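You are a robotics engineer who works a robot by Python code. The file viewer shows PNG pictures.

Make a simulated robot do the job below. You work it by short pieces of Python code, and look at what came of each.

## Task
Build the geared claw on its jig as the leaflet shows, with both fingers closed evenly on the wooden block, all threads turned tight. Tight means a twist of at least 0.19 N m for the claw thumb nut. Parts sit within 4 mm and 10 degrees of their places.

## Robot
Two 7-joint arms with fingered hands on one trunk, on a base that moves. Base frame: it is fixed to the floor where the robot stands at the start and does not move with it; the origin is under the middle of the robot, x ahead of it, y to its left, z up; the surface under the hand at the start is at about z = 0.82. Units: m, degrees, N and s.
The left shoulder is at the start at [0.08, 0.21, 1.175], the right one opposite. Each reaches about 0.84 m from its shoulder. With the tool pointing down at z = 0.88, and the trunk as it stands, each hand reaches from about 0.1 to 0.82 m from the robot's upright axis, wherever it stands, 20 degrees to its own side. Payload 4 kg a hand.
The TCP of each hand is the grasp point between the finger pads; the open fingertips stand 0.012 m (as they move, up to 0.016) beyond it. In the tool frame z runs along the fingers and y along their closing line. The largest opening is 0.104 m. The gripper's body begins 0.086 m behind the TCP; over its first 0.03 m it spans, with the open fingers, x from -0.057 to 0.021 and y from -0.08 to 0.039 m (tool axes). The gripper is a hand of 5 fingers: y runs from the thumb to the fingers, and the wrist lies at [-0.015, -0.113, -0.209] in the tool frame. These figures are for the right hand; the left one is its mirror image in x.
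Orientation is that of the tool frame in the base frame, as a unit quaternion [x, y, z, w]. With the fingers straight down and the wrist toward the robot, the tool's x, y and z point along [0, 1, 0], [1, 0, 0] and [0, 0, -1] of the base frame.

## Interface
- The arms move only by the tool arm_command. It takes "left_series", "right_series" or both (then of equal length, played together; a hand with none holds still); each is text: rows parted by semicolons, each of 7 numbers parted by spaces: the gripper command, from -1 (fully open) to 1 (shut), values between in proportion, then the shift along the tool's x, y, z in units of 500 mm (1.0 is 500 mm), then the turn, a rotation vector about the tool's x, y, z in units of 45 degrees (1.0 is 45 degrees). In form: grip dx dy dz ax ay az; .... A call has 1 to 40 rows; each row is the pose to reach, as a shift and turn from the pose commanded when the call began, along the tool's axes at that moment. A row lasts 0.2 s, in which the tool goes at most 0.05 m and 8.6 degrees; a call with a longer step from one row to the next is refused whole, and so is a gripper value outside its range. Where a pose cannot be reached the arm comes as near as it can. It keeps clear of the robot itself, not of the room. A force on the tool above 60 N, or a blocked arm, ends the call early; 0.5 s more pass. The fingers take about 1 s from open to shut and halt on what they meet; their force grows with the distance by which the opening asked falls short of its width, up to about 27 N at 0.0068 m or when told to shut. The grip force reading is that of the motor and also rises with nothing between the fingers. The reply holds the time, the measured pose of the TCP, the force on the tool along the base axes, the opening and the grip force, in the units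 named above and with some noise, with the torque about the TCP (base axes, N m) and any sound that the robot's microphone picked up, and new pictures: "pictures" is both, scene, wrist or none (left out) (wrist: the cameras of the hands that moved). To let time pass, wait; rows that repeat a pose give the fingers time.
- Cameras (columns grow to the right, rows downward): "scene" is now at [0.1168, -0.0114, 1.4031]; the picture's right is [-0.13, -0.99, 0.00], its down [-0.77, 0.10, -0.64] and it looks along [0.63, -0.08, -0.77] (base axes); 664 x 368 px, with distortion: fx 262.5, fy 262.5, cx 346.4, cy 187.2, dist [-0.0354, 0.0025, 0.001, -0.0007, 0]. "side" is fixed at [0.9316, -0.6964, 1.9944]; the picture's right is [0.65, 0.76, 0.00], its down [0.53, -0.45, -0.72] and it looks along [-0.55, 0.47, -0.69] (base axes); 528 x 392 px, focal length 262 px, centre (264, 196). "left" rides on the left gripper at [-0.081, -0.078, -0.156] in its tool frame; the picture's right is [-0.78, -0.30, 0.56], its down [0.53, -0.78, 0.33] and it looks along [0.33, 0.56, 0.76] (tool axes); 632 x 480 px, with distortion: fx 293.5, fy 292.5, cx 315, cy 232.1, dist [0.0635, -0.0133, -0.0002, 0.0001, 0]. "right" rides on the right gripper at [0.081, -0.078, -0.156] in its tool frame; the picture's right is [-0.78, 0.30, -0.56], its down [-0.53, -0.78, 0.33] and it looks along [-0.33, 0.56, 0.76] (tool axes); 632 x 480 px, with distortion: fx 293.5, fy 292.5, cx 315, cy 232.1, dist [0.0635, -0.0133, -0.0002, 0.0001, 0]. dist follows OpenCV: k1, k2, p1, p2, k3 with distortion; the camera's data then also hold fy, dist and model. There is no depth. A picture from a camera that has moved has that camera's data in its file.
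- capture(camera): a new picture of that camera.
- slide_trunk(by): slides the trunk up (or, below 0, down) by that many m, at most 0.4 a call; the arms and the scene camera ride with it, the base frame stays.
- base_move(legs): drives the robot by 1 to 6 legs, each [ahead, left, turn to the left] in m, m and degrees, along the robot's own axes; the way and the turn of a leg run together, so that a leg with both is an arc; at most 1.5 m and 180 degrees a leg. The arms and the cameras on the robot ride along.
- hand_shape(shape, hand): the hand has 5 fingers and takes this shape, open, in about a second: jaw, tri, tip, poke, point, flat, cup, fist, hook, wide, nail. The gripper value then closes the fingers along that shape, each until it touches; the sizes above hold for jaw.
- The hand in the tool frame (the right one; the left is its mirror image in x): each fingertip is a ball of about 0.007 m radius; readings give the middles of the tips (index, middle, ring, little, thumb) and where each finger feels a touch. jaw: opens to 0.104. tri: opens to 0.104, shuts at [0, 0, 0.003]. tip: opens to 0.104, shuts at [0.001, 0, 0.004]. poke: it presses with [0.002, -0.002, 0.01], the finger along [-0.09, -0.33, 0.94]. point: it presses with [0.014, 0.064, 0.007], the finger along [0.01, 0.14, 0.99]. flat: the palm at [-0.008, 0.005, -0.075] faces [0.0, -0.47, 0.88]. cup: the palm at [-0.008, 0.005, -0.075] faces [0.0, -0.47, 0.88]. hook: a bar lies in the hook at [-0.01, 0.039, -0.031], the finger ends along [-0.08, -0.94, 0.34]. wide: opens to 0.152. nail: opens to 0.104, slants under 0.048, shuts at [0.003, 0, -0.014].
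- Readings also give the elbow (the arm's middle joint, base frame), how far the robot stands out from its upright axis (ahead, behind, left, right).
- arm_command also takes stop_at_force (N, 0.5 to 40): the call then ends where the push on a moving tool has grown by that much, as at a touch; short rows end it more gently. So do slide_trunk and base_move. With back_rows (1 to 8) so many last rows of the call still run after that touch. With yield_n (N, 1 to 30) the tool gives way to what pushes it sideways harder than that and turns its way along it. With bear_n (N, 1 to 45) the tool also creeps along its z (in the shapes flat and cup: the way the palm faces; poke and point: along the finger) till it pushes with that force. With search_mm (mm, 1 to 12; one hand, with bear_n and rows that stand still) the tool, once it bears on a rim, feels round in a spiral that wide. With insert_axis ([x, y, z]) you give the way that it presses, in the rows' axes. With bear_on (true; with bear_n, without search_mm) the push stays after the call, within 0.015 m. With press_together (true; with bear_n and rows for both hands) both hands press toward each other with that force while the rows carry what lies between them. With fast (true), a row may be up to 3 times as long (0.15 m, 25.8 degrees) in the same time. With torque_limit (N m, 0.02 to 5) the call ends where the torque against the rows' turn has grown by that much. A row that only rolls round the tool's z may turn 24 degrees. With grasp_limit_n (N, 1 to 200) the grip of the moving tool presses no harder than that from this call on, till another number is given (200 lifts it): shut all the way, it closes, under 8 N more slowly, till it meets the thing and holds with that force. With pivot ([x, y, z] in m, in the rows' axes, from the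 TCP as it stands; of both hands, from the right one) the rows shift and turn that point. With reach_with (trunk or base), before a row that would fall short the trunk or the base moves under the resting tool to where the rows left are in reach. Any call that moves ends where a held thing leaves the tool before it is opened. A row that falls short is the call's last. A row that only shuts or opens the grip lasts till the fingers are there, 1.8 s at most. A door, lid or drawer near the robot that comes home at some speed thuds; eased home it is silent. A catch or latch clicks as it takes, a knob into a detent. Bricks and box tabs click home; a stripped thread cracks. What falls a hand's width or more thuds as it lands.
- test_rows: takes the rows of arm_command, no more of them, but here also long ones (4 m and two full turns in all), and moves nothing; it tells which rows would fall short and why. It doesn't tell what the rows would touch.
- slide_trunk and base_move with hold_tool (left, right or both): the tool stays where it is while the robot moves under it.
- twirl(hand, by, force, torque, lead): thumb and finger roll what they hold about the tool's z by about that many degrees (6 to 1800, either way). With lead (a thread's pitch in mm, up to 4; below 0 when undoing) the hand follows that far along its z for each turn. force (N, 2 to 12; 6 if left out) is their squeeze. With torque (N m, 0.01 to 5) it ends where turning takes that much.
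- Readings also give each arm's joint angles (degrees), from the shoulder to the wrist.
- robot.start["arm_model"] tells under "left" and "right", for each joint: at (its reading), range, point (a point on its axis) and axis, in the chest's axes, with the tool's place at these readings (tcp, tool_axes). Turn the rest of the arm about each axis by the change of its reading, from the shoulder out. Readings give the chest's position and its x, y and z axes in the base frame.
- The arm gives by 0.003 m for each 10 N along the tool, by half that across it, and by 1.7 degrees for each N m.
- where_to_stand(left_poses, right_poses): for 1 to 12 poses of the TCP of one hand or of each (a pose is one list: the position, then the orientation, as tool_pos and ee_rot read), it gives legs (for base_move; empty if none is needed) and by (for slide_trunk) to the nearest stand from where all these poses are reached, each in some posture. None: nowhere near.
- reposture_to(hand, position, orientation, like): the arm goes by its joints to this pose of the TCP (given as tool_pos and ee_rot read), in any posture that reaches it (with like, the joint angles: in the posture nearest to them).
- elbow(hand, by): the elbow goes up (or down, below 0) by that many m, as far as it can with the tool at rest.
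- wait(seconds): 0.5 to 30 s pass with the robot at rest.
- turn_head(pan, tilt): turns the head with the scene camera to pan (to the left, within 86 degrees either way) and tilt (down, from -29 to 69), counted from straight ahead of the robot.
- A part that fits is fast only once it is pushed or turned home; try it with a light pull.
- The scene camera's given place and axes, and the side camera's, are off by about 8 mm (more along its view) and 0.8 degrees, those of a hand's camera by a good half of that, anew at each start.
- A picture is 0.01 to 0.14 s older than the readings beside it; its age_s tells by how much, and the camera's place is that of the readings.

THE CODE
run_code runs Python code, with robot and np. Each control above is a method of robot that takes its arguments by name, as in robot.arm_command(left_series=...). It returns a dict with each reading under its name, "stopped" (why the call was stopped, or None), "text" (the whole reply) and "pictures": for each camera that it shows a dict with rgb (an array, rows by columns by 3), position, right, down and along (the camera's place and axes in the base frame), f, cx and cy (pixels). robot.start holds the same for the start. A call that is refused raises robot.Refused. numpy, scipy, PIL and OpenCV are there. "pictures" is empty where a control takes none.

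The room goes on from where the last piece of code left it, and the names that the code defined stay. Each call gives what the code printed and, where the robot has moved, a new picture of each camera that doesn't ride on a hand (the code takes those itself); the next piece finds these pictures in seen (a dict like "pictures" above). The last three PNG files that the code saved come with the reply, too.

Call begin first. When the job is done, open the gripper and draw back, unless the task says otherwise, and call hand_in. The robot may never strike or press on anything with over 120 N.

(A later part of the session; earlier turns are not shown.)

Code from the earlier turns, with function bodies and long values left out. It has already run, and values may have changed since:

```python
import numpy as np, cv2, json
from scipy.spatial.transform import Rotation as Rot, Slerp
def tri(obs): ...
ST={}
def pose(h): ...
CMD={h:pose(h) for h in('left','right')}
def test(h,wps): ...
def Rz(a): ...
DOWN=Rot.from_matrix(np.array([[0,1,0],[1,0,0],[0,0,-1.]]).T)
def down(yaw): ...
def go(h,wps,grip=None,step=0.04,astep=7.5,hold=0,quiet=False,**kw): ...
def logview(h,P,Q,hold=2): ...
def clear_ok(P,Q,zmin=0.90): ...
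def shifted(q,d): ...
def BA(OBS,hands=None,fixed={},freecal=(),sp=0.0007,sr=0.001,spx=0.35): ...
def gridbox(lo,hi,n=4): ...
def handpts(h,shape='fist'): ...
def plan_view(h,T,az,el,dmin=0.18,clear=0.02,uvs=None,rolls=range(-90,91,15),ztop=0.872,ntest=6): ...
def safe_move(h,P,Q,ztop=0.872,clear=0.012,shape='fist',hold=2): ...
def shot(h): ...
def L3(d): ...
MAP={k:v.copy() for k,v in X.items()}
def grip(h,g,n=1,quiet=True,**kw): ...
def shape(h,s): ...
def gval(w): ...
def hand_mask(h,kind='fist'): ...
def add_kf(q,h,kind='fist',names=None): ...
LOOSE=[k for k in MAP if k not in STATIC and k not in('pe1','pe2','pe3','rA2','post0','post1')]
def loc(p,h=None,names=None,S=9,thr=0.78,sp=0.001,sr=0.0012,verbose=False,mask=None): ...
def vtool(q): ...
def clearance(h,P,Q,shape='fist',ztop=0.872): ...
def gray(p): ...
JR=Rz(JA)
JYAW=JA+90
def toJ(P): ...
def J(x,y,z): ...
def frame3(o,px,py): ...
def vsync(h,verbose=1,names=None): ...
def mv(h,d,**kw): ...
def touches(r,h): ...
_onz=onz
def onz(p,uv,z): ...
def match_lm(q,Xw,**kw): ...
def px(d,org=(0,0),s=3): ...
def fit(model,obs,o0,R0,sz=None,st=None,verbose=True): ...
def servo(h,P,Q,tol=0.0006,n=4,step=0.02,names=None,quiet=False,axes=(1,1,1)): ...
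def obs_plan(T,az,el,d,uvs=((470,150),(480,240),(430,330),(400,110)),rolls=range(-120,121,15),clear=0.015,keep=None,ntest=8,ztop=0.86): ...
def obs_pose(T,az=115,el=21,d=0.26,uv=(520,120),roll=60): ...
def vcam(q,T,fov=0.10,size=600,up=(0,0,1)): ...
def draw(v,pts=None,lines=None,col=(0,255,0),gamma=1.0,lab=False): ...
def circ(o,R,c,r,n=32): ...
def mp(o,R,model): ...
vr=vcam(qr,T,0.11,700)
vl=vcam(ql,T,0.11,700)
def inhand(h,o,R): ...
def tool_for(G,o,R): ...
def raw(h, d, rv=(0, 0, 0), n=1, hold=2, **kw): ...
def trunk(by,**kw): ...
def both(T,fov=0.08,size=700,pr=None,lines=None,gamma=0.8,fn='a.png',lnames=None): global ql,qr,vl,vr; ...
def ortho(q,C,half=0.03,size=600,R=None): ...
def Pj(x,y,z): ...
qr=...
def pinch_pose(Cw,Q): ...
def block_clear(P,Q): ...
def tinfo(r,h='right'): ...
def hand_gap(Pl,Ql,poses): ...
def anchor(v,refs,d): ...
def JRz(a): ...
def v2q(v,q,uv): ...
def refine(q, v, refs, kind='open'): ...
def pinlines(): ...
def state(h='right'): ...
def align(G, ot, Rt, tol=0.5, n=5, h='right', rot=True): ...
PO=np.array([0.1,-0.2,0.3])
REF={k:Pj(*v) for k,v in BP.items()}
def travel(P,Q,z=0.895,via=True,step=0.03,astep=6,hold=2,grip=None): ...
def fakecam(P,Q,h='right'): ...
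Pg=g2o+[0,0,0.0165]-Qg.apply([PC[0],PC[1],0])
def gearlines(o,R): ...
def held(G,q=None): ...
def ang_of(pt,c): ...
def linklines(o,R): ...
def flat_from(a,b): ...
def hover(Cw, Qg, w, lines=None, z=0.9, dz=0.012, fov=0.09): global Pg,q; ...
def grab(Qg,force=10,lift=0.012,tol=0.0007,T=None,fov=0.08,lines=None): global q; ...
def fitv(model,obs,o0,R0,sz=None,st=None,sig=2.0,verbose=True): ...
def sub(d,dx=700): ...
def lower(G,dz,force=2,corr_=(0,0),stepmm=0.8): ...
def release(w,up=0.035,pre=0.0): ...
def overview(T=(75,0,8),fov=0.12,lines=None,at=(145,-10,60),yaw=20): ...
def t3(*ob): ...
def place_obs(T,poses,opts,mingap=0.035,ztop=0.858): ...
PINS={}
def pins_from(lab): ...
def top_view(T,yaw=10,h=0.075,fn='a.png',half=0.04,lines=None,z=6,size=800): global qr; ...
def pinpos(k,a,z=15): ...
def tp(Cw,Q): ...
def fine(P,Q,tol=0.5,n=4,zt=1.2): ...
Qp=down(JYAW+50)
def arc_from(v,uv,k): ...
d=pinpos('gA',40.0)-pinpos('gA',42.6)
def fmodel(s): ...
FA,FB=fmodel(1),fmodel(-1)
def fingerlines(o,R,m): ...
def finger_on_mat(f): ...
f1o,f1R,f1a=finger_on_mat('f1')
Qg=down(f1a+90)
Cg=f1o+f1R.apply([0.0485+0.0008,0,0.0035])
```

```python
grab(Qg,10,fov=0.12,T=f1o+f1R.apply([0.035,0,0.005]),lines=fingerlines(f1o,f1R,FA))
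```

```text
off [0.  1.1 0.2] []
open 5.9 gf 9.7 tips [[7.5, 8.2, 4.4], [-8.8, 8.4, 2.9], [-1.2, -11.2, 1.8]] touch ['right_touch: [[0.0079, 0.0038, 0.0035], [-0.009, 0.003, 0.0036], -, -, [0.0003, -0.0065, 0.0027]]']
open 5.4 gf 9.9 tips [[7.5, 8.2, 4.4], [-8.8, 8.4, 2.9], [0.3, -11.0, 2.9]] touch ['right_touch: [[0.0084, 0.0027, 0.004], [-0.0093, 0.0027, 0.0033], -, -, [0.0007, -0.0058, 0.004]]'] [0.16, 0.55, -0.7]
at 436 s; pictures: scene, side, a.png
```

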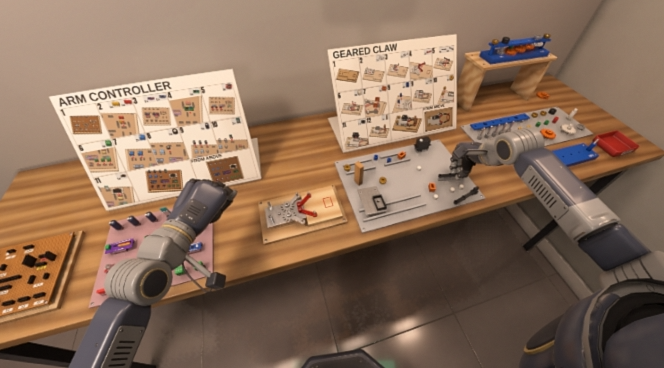

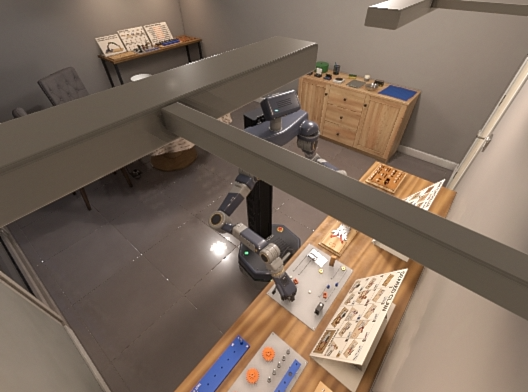

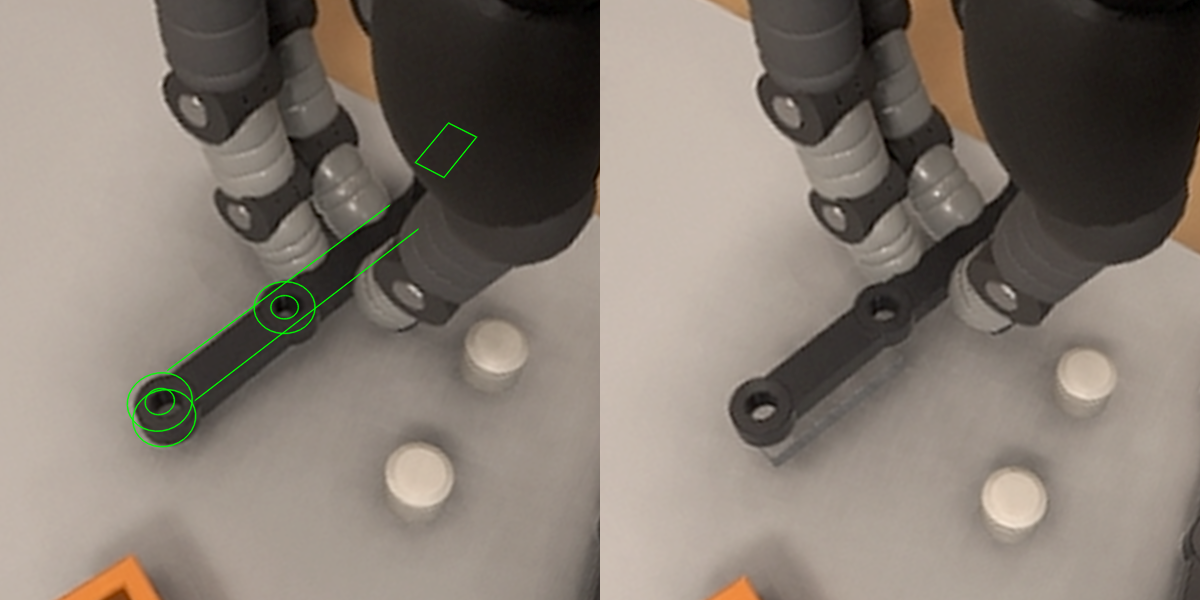

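```python
QA=down(JYAW-13.4); PA=Pj(126.5,30.5,40)
place_obs(J(95,37,16),[(PA,QA),(Pj(126.5,30.5,13),QA)],[(170,15,0.27),(160,15,0.27),(150,15,0.28),(110,20,0.27),(100,20,0.28),(110,20,0.3)],ztop=0.85)
r=travel(PA,QA,z=0.884,step=0.015,astep=3.5); print(tinfo(r))
both(J(105,35,28),0.10)
```

```text
obs 170 15 0.27 0.017 0.038 False
obs 160 15 0.27 0.026 0.038 False
obs 150 15 0.28 0.043 0.041 True
open 5.7 gf 9.9 tips [[7.8, 7.2, 4.5], [-8.8, 8.4, 2.9], [0.3, -12.5, 2.6]] touch ['right_touch: [[0.0077, 0.002, 0.0033], [-0.0108, 0.0032, 0.0029], -, -, [0.0001, -0.0056, 0.0025]]']
right n=23 med=0.24 d=[ 0.5 -1.  -1.6] [-0.04  0.01  0.01] 
left n=3 med=0.31 d=[ 0.7 -0.4 -0.4] [-0.06 -0.04  0.14] 
tool J [126.2  29.5  39.3]
at 447 s; pictures: scene, side, a.png
```

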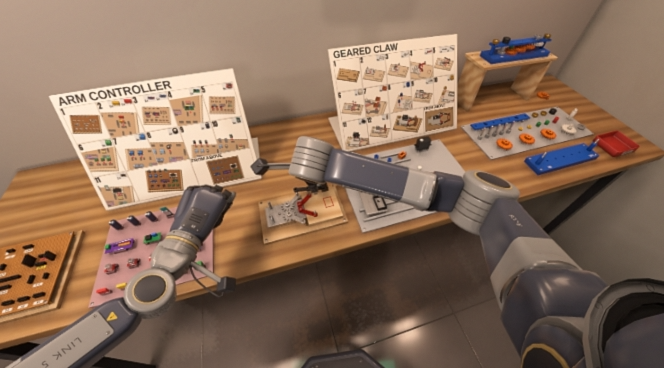

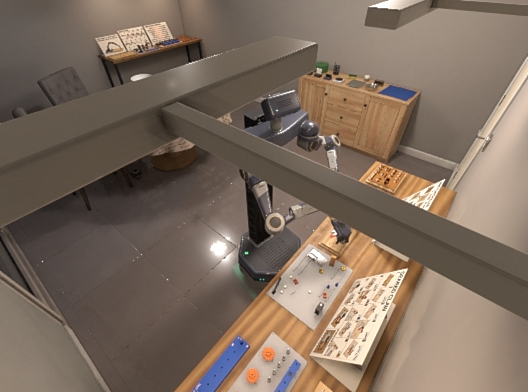

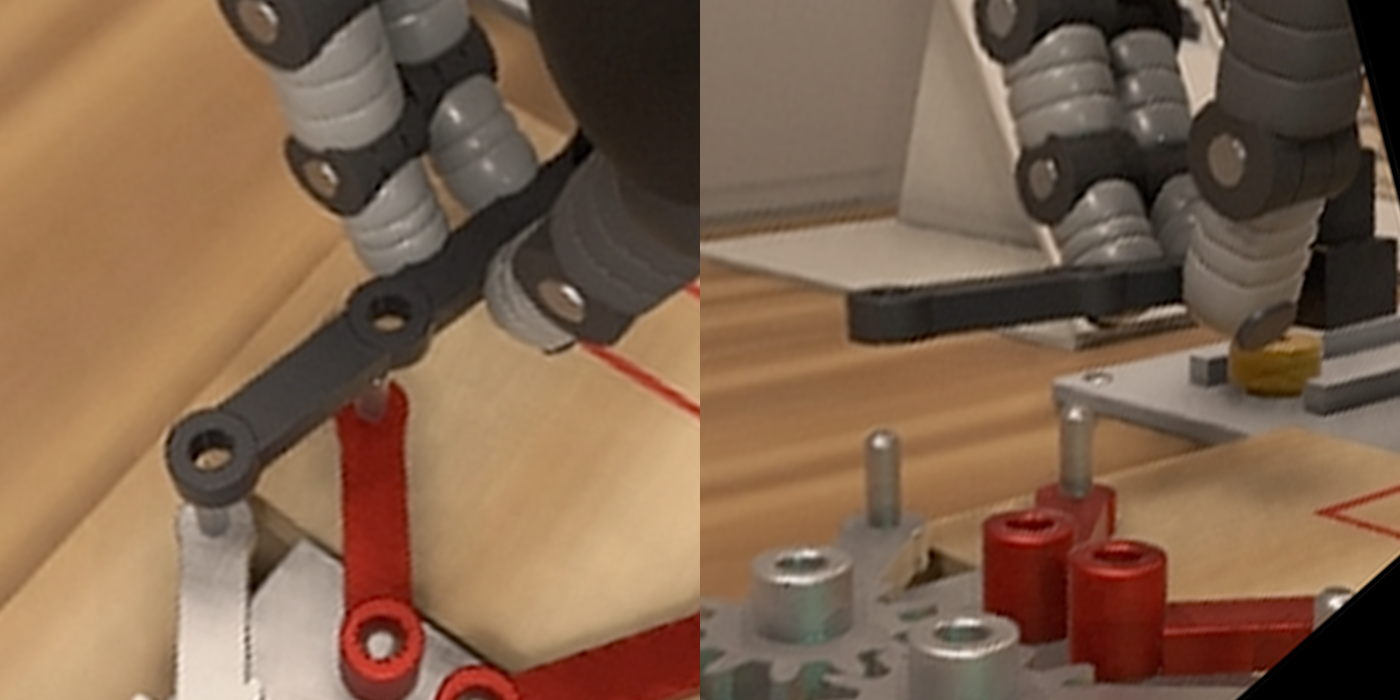

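```python
REF.update(hgA=Pj(47.9,15.3,14),hgB=Pj(48.2,-14.7,14),hlA=Pj(78,8.9,14),hlB=Pj(77.9,-7.3,14),pgA=PINS['gA'],plA=PINS['lA'])
al=anchor(vl,sub(dict(hgA=(802,562),hlA=(1028,520),hlB=(1118,552),hgB=(963,628),pgA=(882,434),plA=(1076,409))),sub(dict(a=(890,296),b=(1116,271))))
ar=anchor(vr,dict(hlA=(380,634),plA=(377,378)),dict(a=(211,449),b=(386,308)))
Xa,ea=tri([(vr,ar[1]['a']),(vl,al[1]['a'])]); Xb,eb=tri([(vr,ar[1]['b']),(vl,al[1]['b'])]); print(toJ(Xa)-PO,ea,toJ(Xb)-PO,eb,np.linalg.norm(Xa-Xb))
def frame_ab(Xa,Xb,ztop=0.007):
    x=(Xb-Xa)/np.linalg.norm(Xb-Xa); y=np.cross([0,0,1],x); y/=np.linalg.norm(y); R=Rot.from_matrix(np.array([x,y,np.cross(x,y)]).T)
    return (Xa+Xb)/2-R.apply([0,0,ztop]),R
o,R=frame_ab(Xa,Xb); print((JR.inv()*R).as_euler('ZYX',degrees=True))
CMD['right']=vtool(qr); G=inhand('right',o,R); print(G[0])
ot,Rt=frame_ab(np.r_[PINS['gA'][:2],Pj(0,0,0)[2]],np.r_[PINS['lA'][:2],Pj(0,0,0)[2]],0)
q,e=align(G,ot+[0,0,0.021],Rt,tol=0.6,n=3)
both(ot+[0,0,0.022],0.065)
```

```text
anchor [-1.6 -1. ] [[1.0, 0.0], [-1.0, -2.0], [1.0, -1.0], [-2.0, -2.0], [1.0, 1.0], [-0.0, 3.0]]
anchor [-0.5  5.8] [[-3.0, -6.0], [3.0, 6.0]]
[78.0168 36.9806 38.7262] [array([ 0.8, -0.2]), array([-0.8,  0. ])] [110.6572  30.5749  38.6322] [array([15.9, -3.7]), array([-15.6,   2.2])] 0.03326312948221596
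[-11.1032   0.1618   0.    ]
[ 0.0319 -0.0035  0.0072]
  align [ 0.3 -3.5 10.7] [0.  0.2 2.3] 23
  align [-1.  -1.1  0. ] [-0.1  0.1  0.4] 25
  align [ 0.6  0.4 -0.3] [-0.1  0.2  0.4] 25
  align [ 0.6  0.3 -0.4] [-0.1  0.2  0.4] 25
right n=25 med=0.23 d=[ 0.5 -0.6 -1.1] [ 0.04 -0.03 -0.09] 
left n=2 med=0.33 d=[ 0.3 -0.4 -0.2] [-0.07 -0.    0.11] 
tool J [126.4  32.2  28.2]
at 450 s; pictures: scene, side, a.png
```

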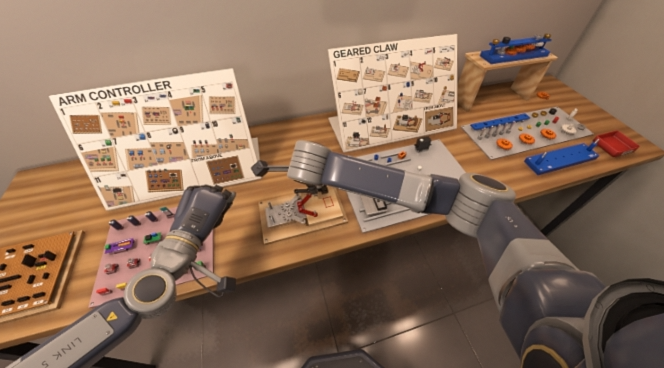

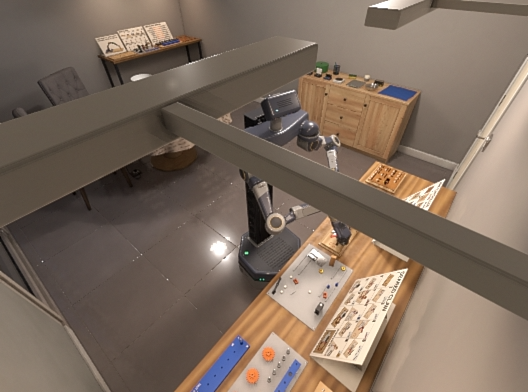

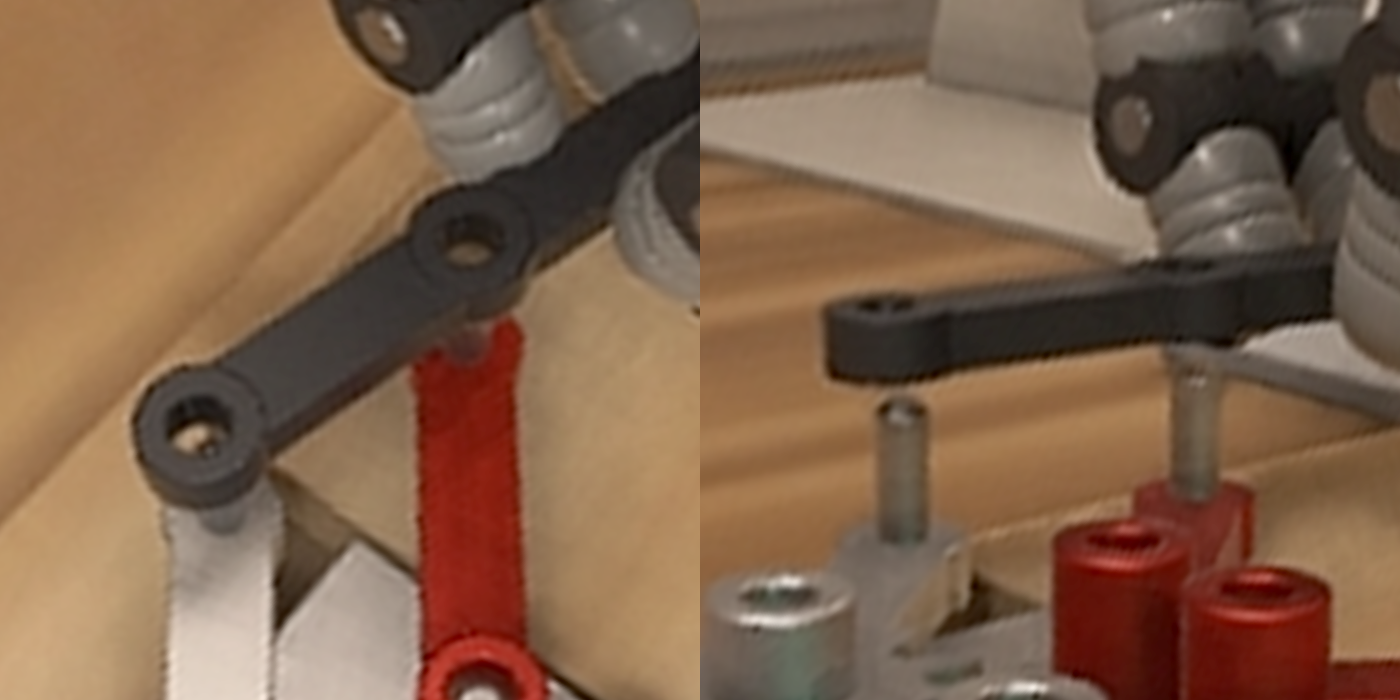

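```python
REF.update(bgA=np.r_[PINS['gA'][:2],Pj(0,0,6)[2]],blA=np.r_[PINS['lA'][:2],Pj(0,0,6)[2]])
al=anchor(vl,sub(dict(pgA=(904,402),plA=(1198,368))),sub(dict(a=(889,305),b=(1186,266))))
ar=anchor(vr,dict(bgA=(225,512),blA=(465,343)),dict(a=(199,420),b=(471,238)))
Xa,ea=tri([(vr,ar[1]['a']),(vl,al[1]['a'])]); Xb,eb=tri([(vr,ar[1]['b']),(vl,al[1]['b'])]); print(toJ(Xa)-toJ(PINS['gA']),ea,toJ(Xb)-toJ(PINS['lA']),eb,np.linalg.norm(Xa-Xb))
for k,X_,p in(('a',Xa,'gA'),('b',Xb,'lA')): print(k,'right only at that z',toJ(_onz(vr,ar[1][k],X_[2]))-toJ(PINS[p]))
```

```text
anchor [4.5 2.2] [[1.0, -2.0], [-1.0, 2.0]]
anchor [-2.3 -0.9] [[2.0, -0.0], [-2.0, 0.0]]
[-1.3925  0.0513  9.4566] [array([ 0., -0.]), array([-0.,  0.])] [-1.9348 -0.3276 10.1182] [array([-1.4,  0.4]), array([ 1.4, -0.3])] 0.030309582051676737
a right only at that z [-1.3953  0.0532  9.4566]
b right only at that z [-1.8202 -0.4041 10.1182]
at 450 s; pictures: none, as the robot has not moved
```

```python
o,R=frame_ab(Xa,Xb,0.006); CMD['right']=vtool(qr); G=inhand('right',o,R); print((JR.inv()*R).as_euler('ZYX',degrees=True),(JR.inv()*Rt).as_euler('ZYX',degrees=True))
q,e=align(G,ot+[0,0,0.0208],Rt,tol=0.45,n=5)
r,t=lower(G,15.5)
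both(ot+JR.apply([0.01,0,0.012]),0.085)
```

```text
[-14.3245  -1.3201   0.    ] [-13.39   0.     0.  ]
  align [-1.5 -0.2  1.9] [-0.3 -1.3 -0.9] 25
  align [-0.6 -0.1  0.6] [-0.1 -0.2 -0.2] 24
  align [ 0.7  0.3 -0.1] [-0.  -0.1 -0.2] 23
  align [-0.4  0.4  0.1] [-0.1 -0.2 -0.2] 24
  align [-0.4  0.4  0.2] [-0.1 -0.2 -0.2] 24
  align [ 0.7  0.  -0.6] [-0.  -0.1 -0.2] 24
stop F(jig) [ 0.  -0.9  0.9] part at [93.9 37.   6.7] open 5.0 gf 10.4 tips [[7.9, 6.9, 3.3], [-9.4, 7.7, 4.3], [-0.9, -12.8, 3.4]] touch ['right_touch: [[0.008, 0.0024, 0.0038], [-0.0094, 0.003, 0.0044], -, -, [0.0003, -0.006, 0.0023]]'] []
right n=25 med=0.26 d=[ 1.   0.4 -1.9] [ 0.03 -0.04 -0.  ] 
left n=3 med=0.71 d=[ 2.9  0.6 -0.1] [-0.01 -0.05  0.  ] 
tool J [128.   32.7  11.6]
at 458 s; pictures: scene, side, a.png
```

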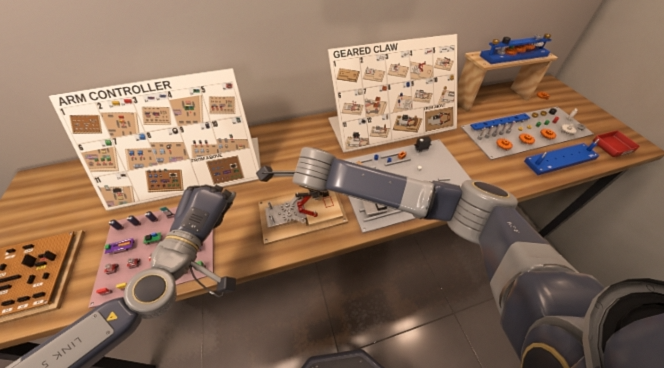

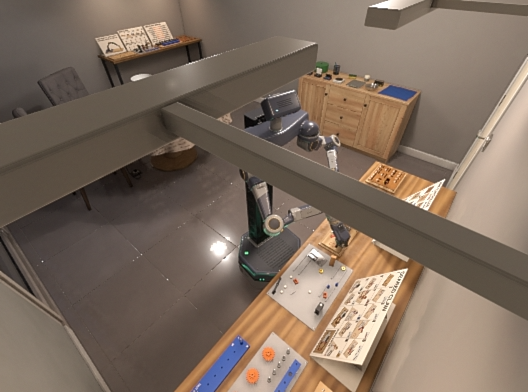

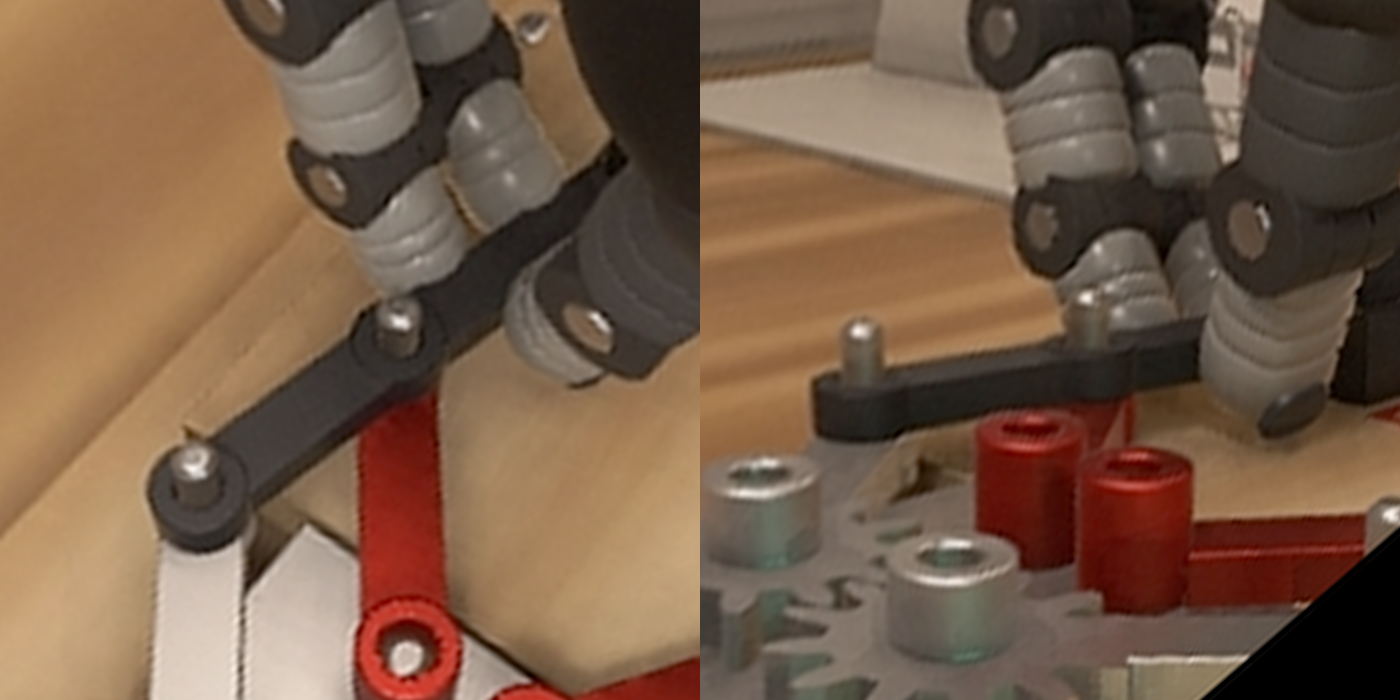

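```python
release(0.02,up=0.04,pre=0.0005)
shape('right','tip'); grip('right',gval(0.012),2)
overview(T=(95,-5,12),fov=0.125,at=(175,-25,62),yaw=20)
```

```text
open 18.4 gf 0.1 tips [[8.9, 17.2, 3.5], [-8.8, 17.5, 3.9], [0.1, -17.8, 2.6]] touch [] [-0.09, -0.1, 0.41]
right n=9 med=0.22 d=[ 0.6 -1.2 -0.4] [ 0.03  0.04 -0.07] 
left n=7 med=0.33 d=[ 1.6  0.3 -0.1] [-0.04 -0.01  0.01] 
tool J [175.3 -25.7  59.4]
at 468 s; pictures: scene, side, a.png
```

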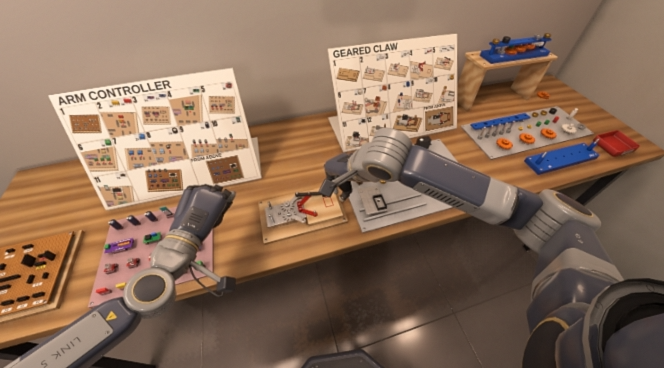

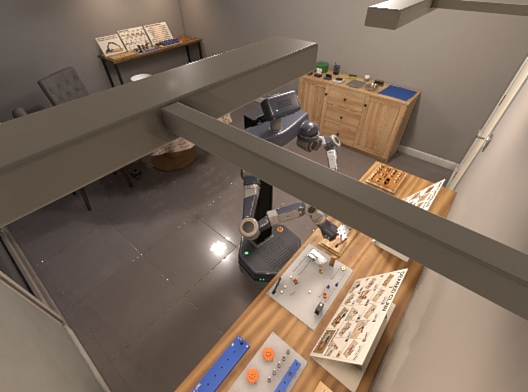

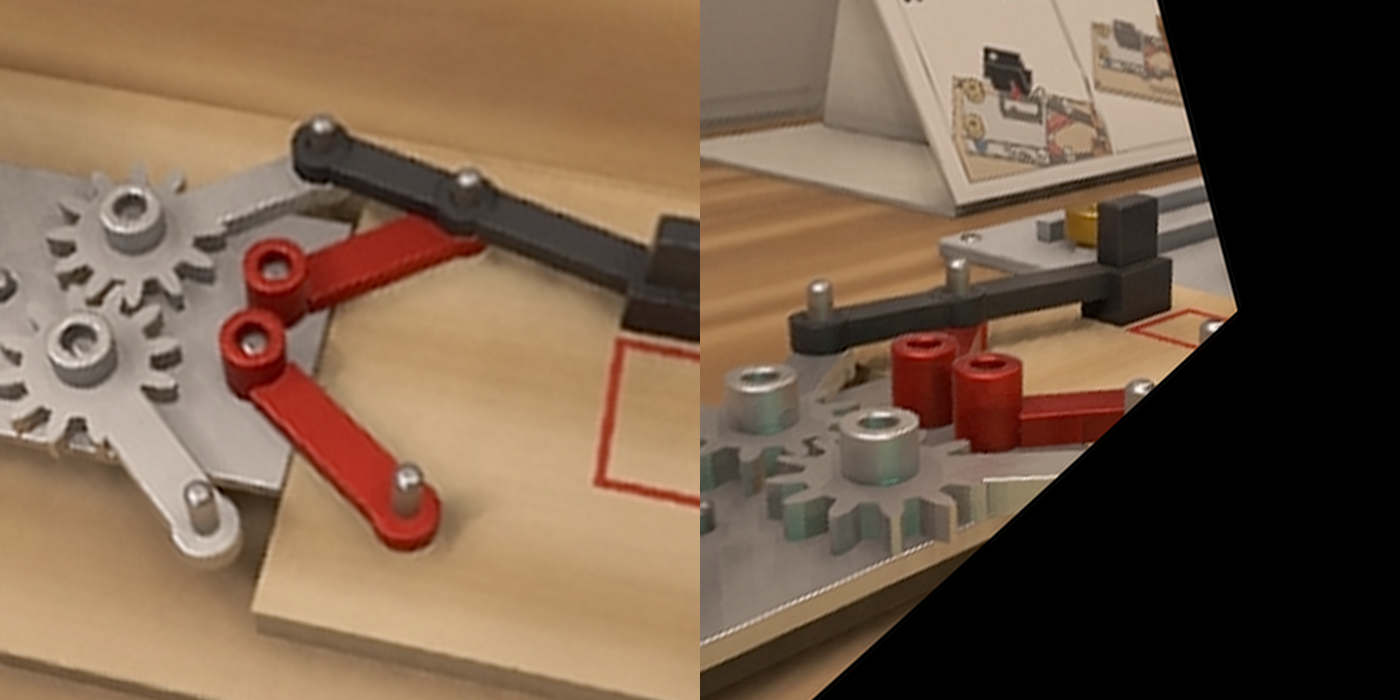

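```python
pins_from(dict(gA=((323,121),(820,284)),gB=((197,490),(1141,384)),lA=((469,176),(957,262)),lB=((408,473),(1215,324))))
Qp=down(JYAW-22)
place_obs(J(95,-30,14),[(Pj(108,-33,18),Qp),(Pj(108,-33,50),Qp),(Pj(125,-30,13),down(JYAW+13)),(Pj(125,-30,40),down(JYAW+13))],[(150,15,0.29),(125,18,0.28),(110,20,0.28),(100,20,0.28)],ztop=0.85)
c=np.r_[PINS['lB'][:2],Pj(0,0,15.5)[2]]
go('right',[(tp(c,Qp)+[0,0,0.03],Qp),(tp(c,Qp)+[0,0,0.014],Qp)],hold=2,quiet=True,step=0.02,astep=5)
fine(tp(c,Qp)+[0,0,0.013],Qp,tol=0.9,n=2)
r=raw('right',np.array([0,0,-0.013]),n=10,hold=0,stop_at_force=2); print(r['stopped'],tinfo(r))
raw('right',Qp.apply([0,-0.0035,0]),n=3,hold=0)
raw('right',pinpos('lB',-39)-pinpos('lB',-34),n=4)
both(Pj(93,-35,14),0.08); CMD['right']=vtool(qr)
```

```text
gA (array([79. , 40.3, 18.4]), 39.2, 40.1) 0.4
gB (array([ 77.6, -40.3,  18.5]), -40.5, 38.9) 0.7
lA (array([108.8,  33.9,  18.1]), 40.0, 40.2) 1.1
lB (array([110.4, -29.5,  18.3]), -33.6, 38.9) 0.2
A spacing 30.41
B spacing 34.56
obs 150 15 0.29 0.023 0.042 False
obs 125 18 0.28 0.044 0.051 True
  fine [-0.2 -0.4  1.2] 0
None open 12.5 gf 0.0 tips [[1.3, 12.7, 3.7], [-9.6, -4.2, -48.0], [0.9, -13.7, 2.6]] touch []
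right n=27 med=0.28 d=[ 0.4 -0.5  0.2] [-0.01 -0.09 -0.02] 
left n=14 med=0.12 d=[ 2.3 -0.3 -0.6] [-0.07  0.01 -0.08] 
tool J [108.6 -35.3  20.3]
at 476 s; pictures: scene, side, a.png
```

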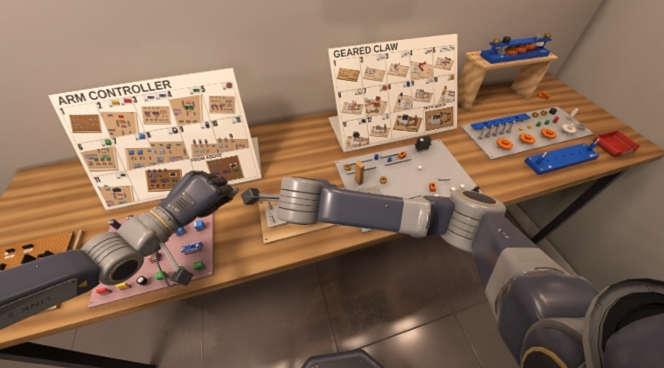

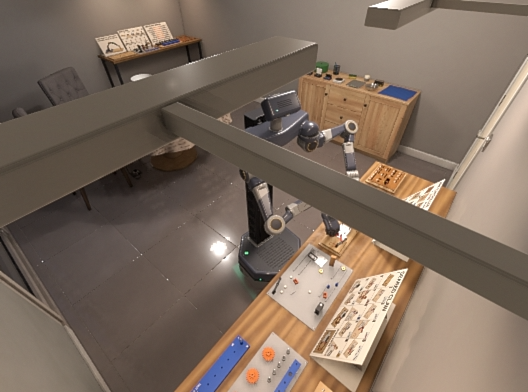

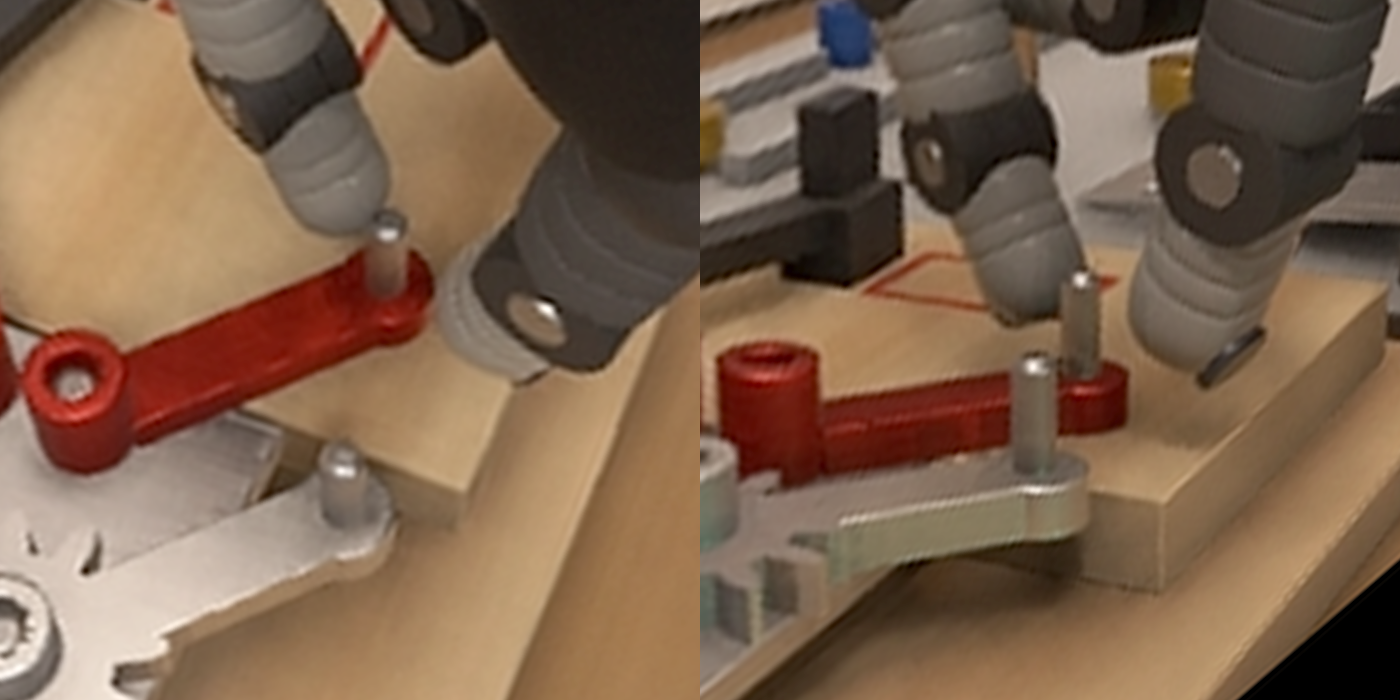

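```python
pins_from(dict(gB=((341,454),(1036,358)),lB=((388,221),(1081,276))))
print(ST['left_elbow'],ST['left_joint angles'],ST['left_force'])
AM=robot.start['arm_model']
def fk(h):
    m=AM[h]; R=Rot.identity(); t=np.zeros(3); pts=[]
    for a0,p,ax,a in zip(m['at'],m['point'],m['axis'],ST[h+'_joint angles']):
        p=R.apply(p)+t; ax=R.apply(ax); pts.append(p); Rj=Rot.from_rotvec(ax/np.linalg.norm(ax)*np.radians(a-a0)); R=Rj*R; t=Rj.apply(t-p)+p
    pts.append(R.apply(m['tcp'])+t)
    return np.array(pts)@np.array(ST['chest axes'])+np.array(ST['chest position'])
print(fk('left')); print(fk('right'))
```

```text
gB (array([ 78. , -40.3,  18.6]), -40.1, 39.3) 1.8
lB (array([108.4, -32.6,  18.2]), -39.0, 39.1) 3.7
A spacing 30.41
B spacing 31.36
[0.1475, 0.6483, 1.1739] [74.2, 87.0, -127.9, 103.6, -113.7, -30.8, 158.5] [-1.1, 0.3, 0.6]
[[0.0792 0.3559 1.2466]
 [0.0792 0.3558 1.1766]
 [0.1036 0.4423 1.1717]
 [0.1455 0.649  1.1728]
 [0.2007 0.5869 1.1207]
 [0.3367 0.4921 1.0018]
 [0.3902 0.4473 0.9954]
 [0.5167 0.3472 0.9424]]
[[ 0.0797 -0.0641  1.2473]
 [ 0.0798 -0.0642  1.1773]
 [ 0.1551 -0.076   1.1293]
 [ 0.3261 -0.1227  1.0151]
 [ 0.3263 -0.0282  1.041 ]
 [ 0.3628  0.1699  1.0739]
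 [ 0.4043  0.1605  1.0183]
 [ 0.4782  0.159   0.8654]]
at 476 s; pictures: none, as the robot has not moved
```

```python
import inspect
names=['go','mv','raw','trunk','grip','gval','shape','test','travel','safe_move','servo','fine','vsync','state','shot','loc','vtool','proj','_onz','tri','vcam','ortho','draw','circ','save','both','sub','anchor','fitv','inhand','held','tool_for','align','lower','release','overview','top_view','hover','grab','tp','pinpos','pins_from','frame_ab','finger_on_mat','fingerlines','gearlines','linklines','pinlines','obs_pose','place_obs','hand_gap','clearance','tinfo','touches','brief','extra','fk']
Pc,Qc=CMD['right']
r=raw('right',Qc.apply([0,0.0025,0]),n=2,hold=1); print(tinfo(r))
r=raw('right',np.array([0,0,0.008]),n=4,hold=0); r=raw('right',np.array([0,0,0.024]),n=4,hold=1)
CMD['right']=pose('right')
overview(T=(95,-30,12),fov=0.09,at=(145,-40,60),yaw=13,lines=[circ(PINS[k],JR,(0,0,0),1.5) for k in PINS])
```

```text
open 12.5 gf 0.1 tips [[1.3, 12.7, 3.7], [-9.6, -4.2, -48.0], [0.9, -13.7, 2.6]] touch []
right n=12 med=0.60 d=[ 0.4 -0.3 -0.3] [-0.03  0.   -0.02] 
left n=19 med=0.12 d=[ 0.9 -0.  -0.1] [-0.01 -0.   -0.02] 
tool J [144.1 -39.6  58.3]
at 481 s; pictures: scene, side, a.png
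```

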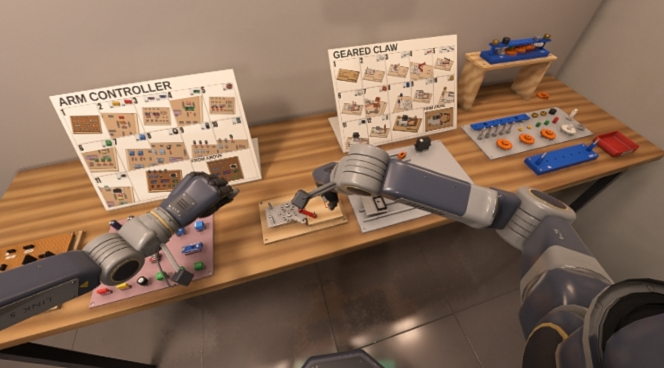

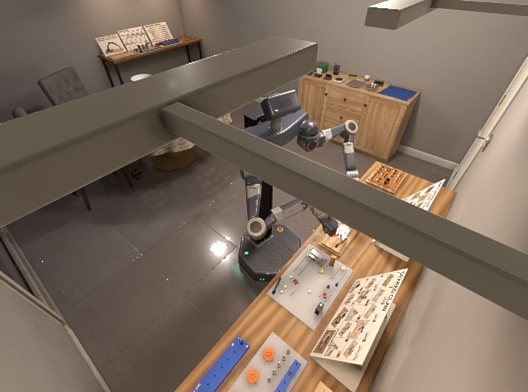

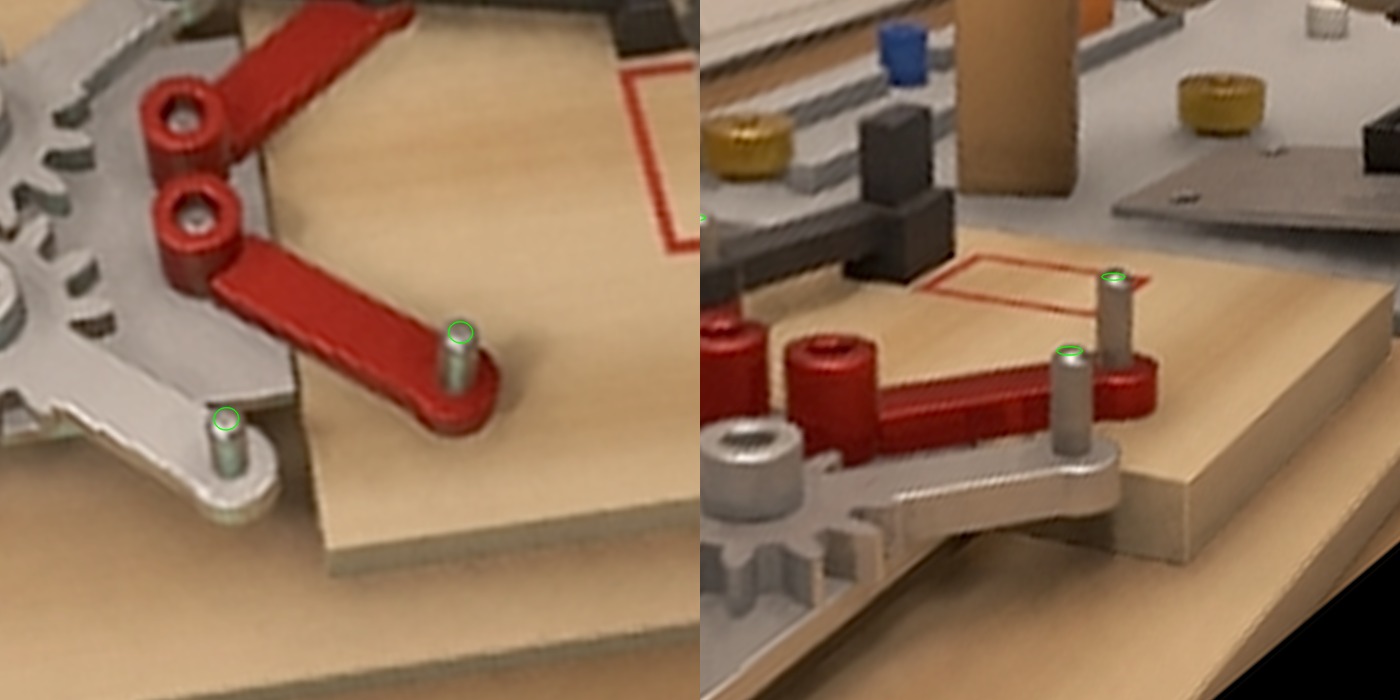

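```python
pins_from({'gB':((226,419),(1070,351)),'lB':((460,333),(1114,274))})
f2o,f2R,f2a=finger_on_mat('f2'); print(f2o,f2a)
for k in ['f2a','f2b','f2t0','f2t1','f2t2','f2t3']:
    if k in LOOSE: LOOSE.remove(k)
P0,Q0=CMD['right']
go('right',[(np.r_[P0[:2],0.915],Q0)],hold=1,quiet=True)
shape('right','tri')
Qg=down(f2a+90); Cg=f2o+f2R.apply([0.0493,0,0.0035]); print(Cg, f2a+90)
hover(Cg,Qg,0.019,fingerlines(f2o,f2R,FB),dz=0.016)
```

```text
gB (array([ 78. , -40.4,  18.5]), -40.2, 39.3) 0.2
lB (array([108.3, -32.9,  18.5]), -39.4, 39.2) 0.5
A spacing 30.41
B spacing 31.2
[ 0.4839 -0.224   0.8316] -67.41485282452092
[ 0.5028 -0.2695  0.8351] 22.58514717547908
right n=29 med=0.40 d=[-0.4  0.6 -0.1] [-0.02 -0.   -0.06] 
  servo [-1.  -0.7 -0.8] [ 0.02  0.09 -0.03] n=28 med=0.41 d=[ 0.5 -0.1  0.1] [ 0.03  0.04 -0.16]
  servo [-0.2 -0.1  1. ] [-0.02  0.08 -0.01] n=29 med=0.48 d=[2.1 0.7 0.4] [ 0.04  0.04 -0.03]
  servo [-0.3 -0.2 -1.1] [ 0.    0.1  -0.03] n=28 med=0.43 d=[-0.9  0.8  1.1] [0.01 0.02 0.02]
open 19.0 gf 0.1 tips [[9.2, 17.1, 3.8], [-8.9, 16.7, 4.7], [-0.4, -18.2, 2.6]] touch []
at 492 s; pictures: scene, side, a.png
```

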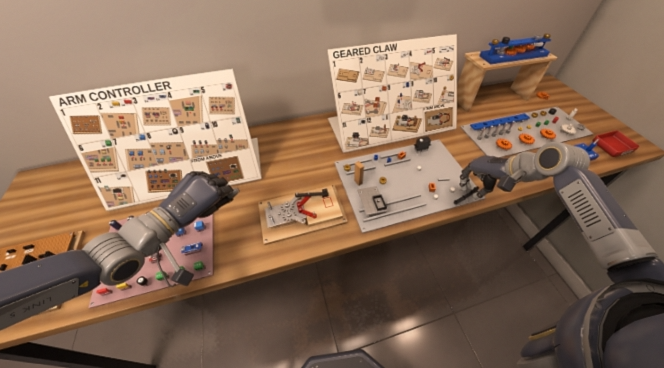

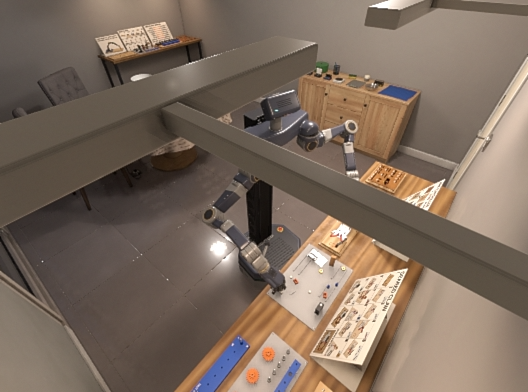

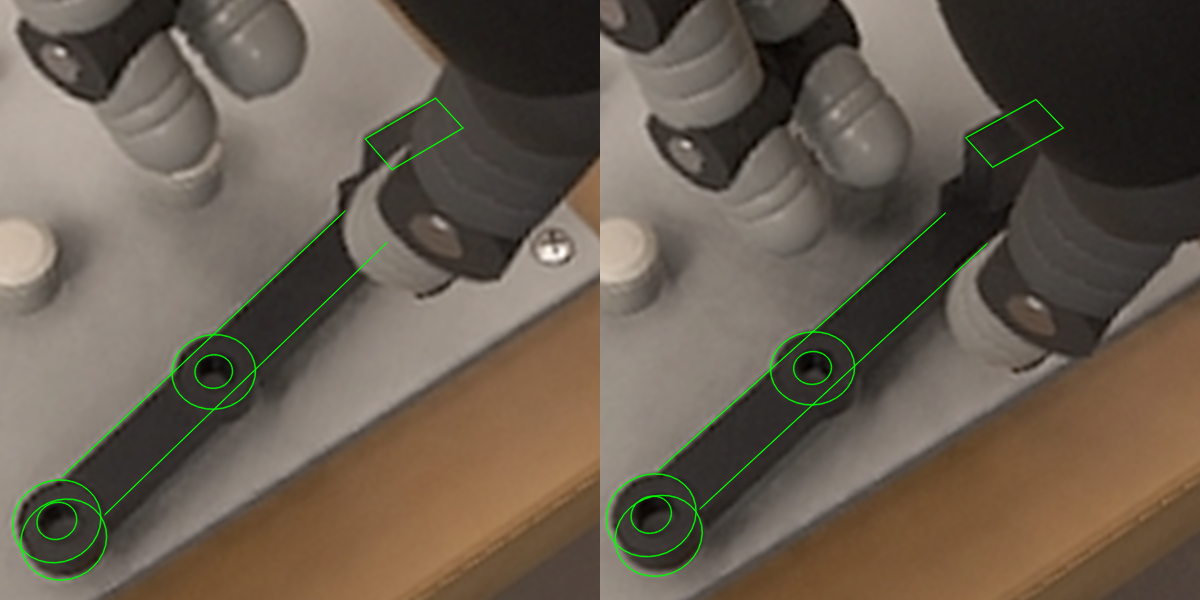

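```python
r=grip('right',gval(0.0155),2); print(tinfo(r))
grab(Qg,10,lift=0.014,lines=fingerlines(f2o,f2R,FB))
```

```text
open 14.6 gf 0.0 tips [[8.1, 13.8, 3.7], [-8.9, 14.1, 4.1], [0.0, -13.0, 1.9]] touch []
off [ 0.6  0.1 -0.1] ['right_touch: [-, [-0.0086, 0.0292, 0.0022], -, -, -]']
open 1.0 gf 10.2 tips [[8.8, 8.2, 4.6], [-9.1, 8.9, 3.6], [-0.4, -9.6, 2.5]] touch ['right_touch: [[0.0087, 0.0044, 0.0057], [-0.0095, 0.0056, 0.0037], -, -, [0.0, -0.0043, 0.003]]']
open 1.0 gf 10.3 tips [[8.8, 8.2, 4.6], [-8.7, 10.0, 4.6], [-0.4, -9.6, 2.5]] touch ['right_touch: [[0.0082, 0.004, 0.0041], [-0.009, 0.0055, 0.004], -, -, [0.0003, -0.0052, 0.0046]]'] [-0.13, -0.22, 0.08]
at 498 s; pictures: scene, side, a.png
```

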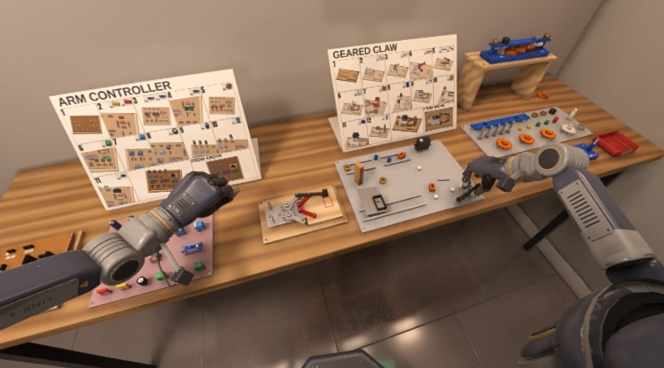

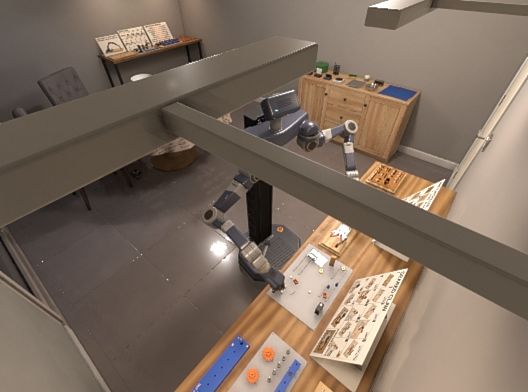

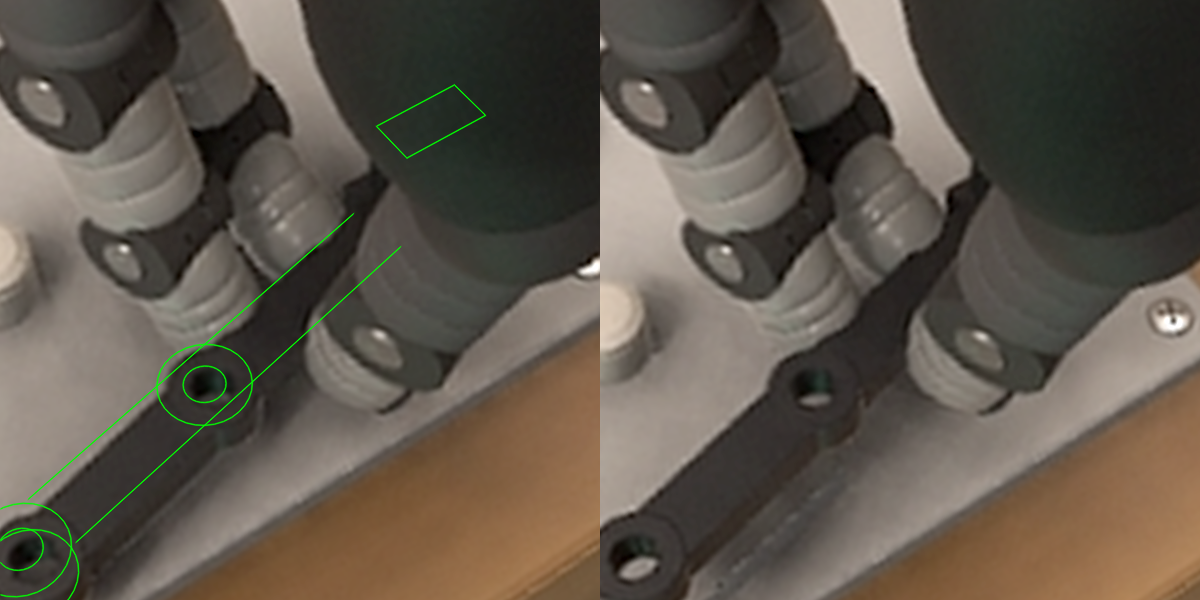

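```python
# rough in-hand pose from the mat pose
Gf0=(Qg.inv().apply(f2o+f2R.apply([0.0154,0,0])-Pg),Qg.inv()*f2R)
ot,Rt=frame_ab(PINS['gB'],PINS['lB']); print(toJ(ot)-PO,(JR.inv()*Rt).as_euler('ZYX',degrees=True))
ot[2]=Pj(0,0,36)[2]
P,Q=tool_for(Gf0,ot,Rt); print(toJ(P),(Q*DOWN.inv()).as_euler('ZYX',degrees=True))
print(test('right',[(P,Q)]))
```

```text
[ 93.1901 -36.6345  11.5194] [13.9852 -0.0947 -0.    ]
[126.6363 -27.1898  43.1574] [23.6646  0.     -0.0947]
every row is in reach
right fingertips at the last pose, as now bent (base frame): [[0.496, 0.153, 0.882], [0.505, 0.137, 0.882], [0.497, 0.116, 0.952], [0.502, 0.105, 0.958], [0.483, 0.138, 0.884]]
at 498 s; pictures: scene, side
```

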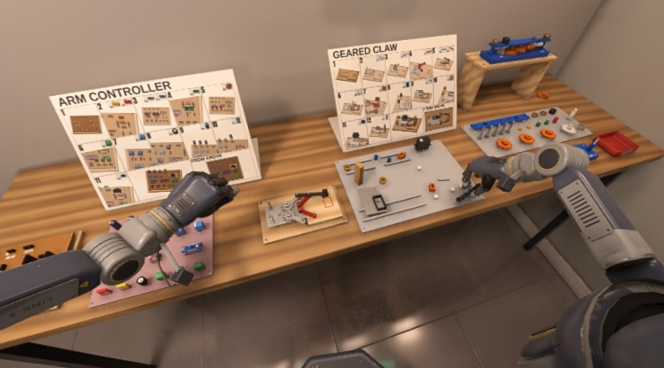

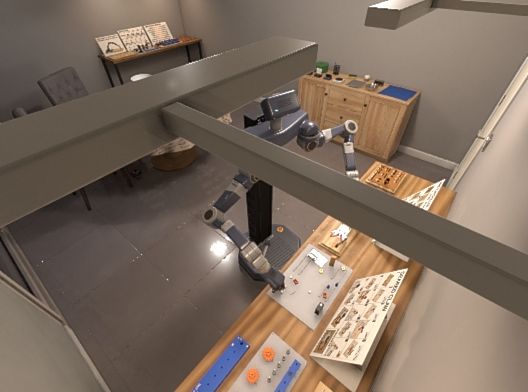

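```python
r=travel(P,Q,z=0.888); print(tinfo(r))
both(Pj(98,-35,30),0.075); CMD['right']=vtool(qr)
```

```text
open 1.0 gf 9.8 tips [[8.8, 8.2, 4.6], [-7.7, 9.5, 3.9], [-0.4, -9.6, 2.5]] touch ['right_touch: [[0.0096, 0.0033, 0.0043], [-0.0078, 0.0043, 0.0042], -, -, [-0.0003, -0.0052, 0.0036]]']
right n=9 med=0.44 d=[-0.5  0.8 -0.9] [ 0.03 -0.02 -0.01] 
left n=12 med=0.08 d=[ 1.1 -0.1 -0.2] [-0.02  0.   -0.03] 
tool J [128.2 -26.8  43.1]
at 503 s; pictures: scene, side, a.png
```

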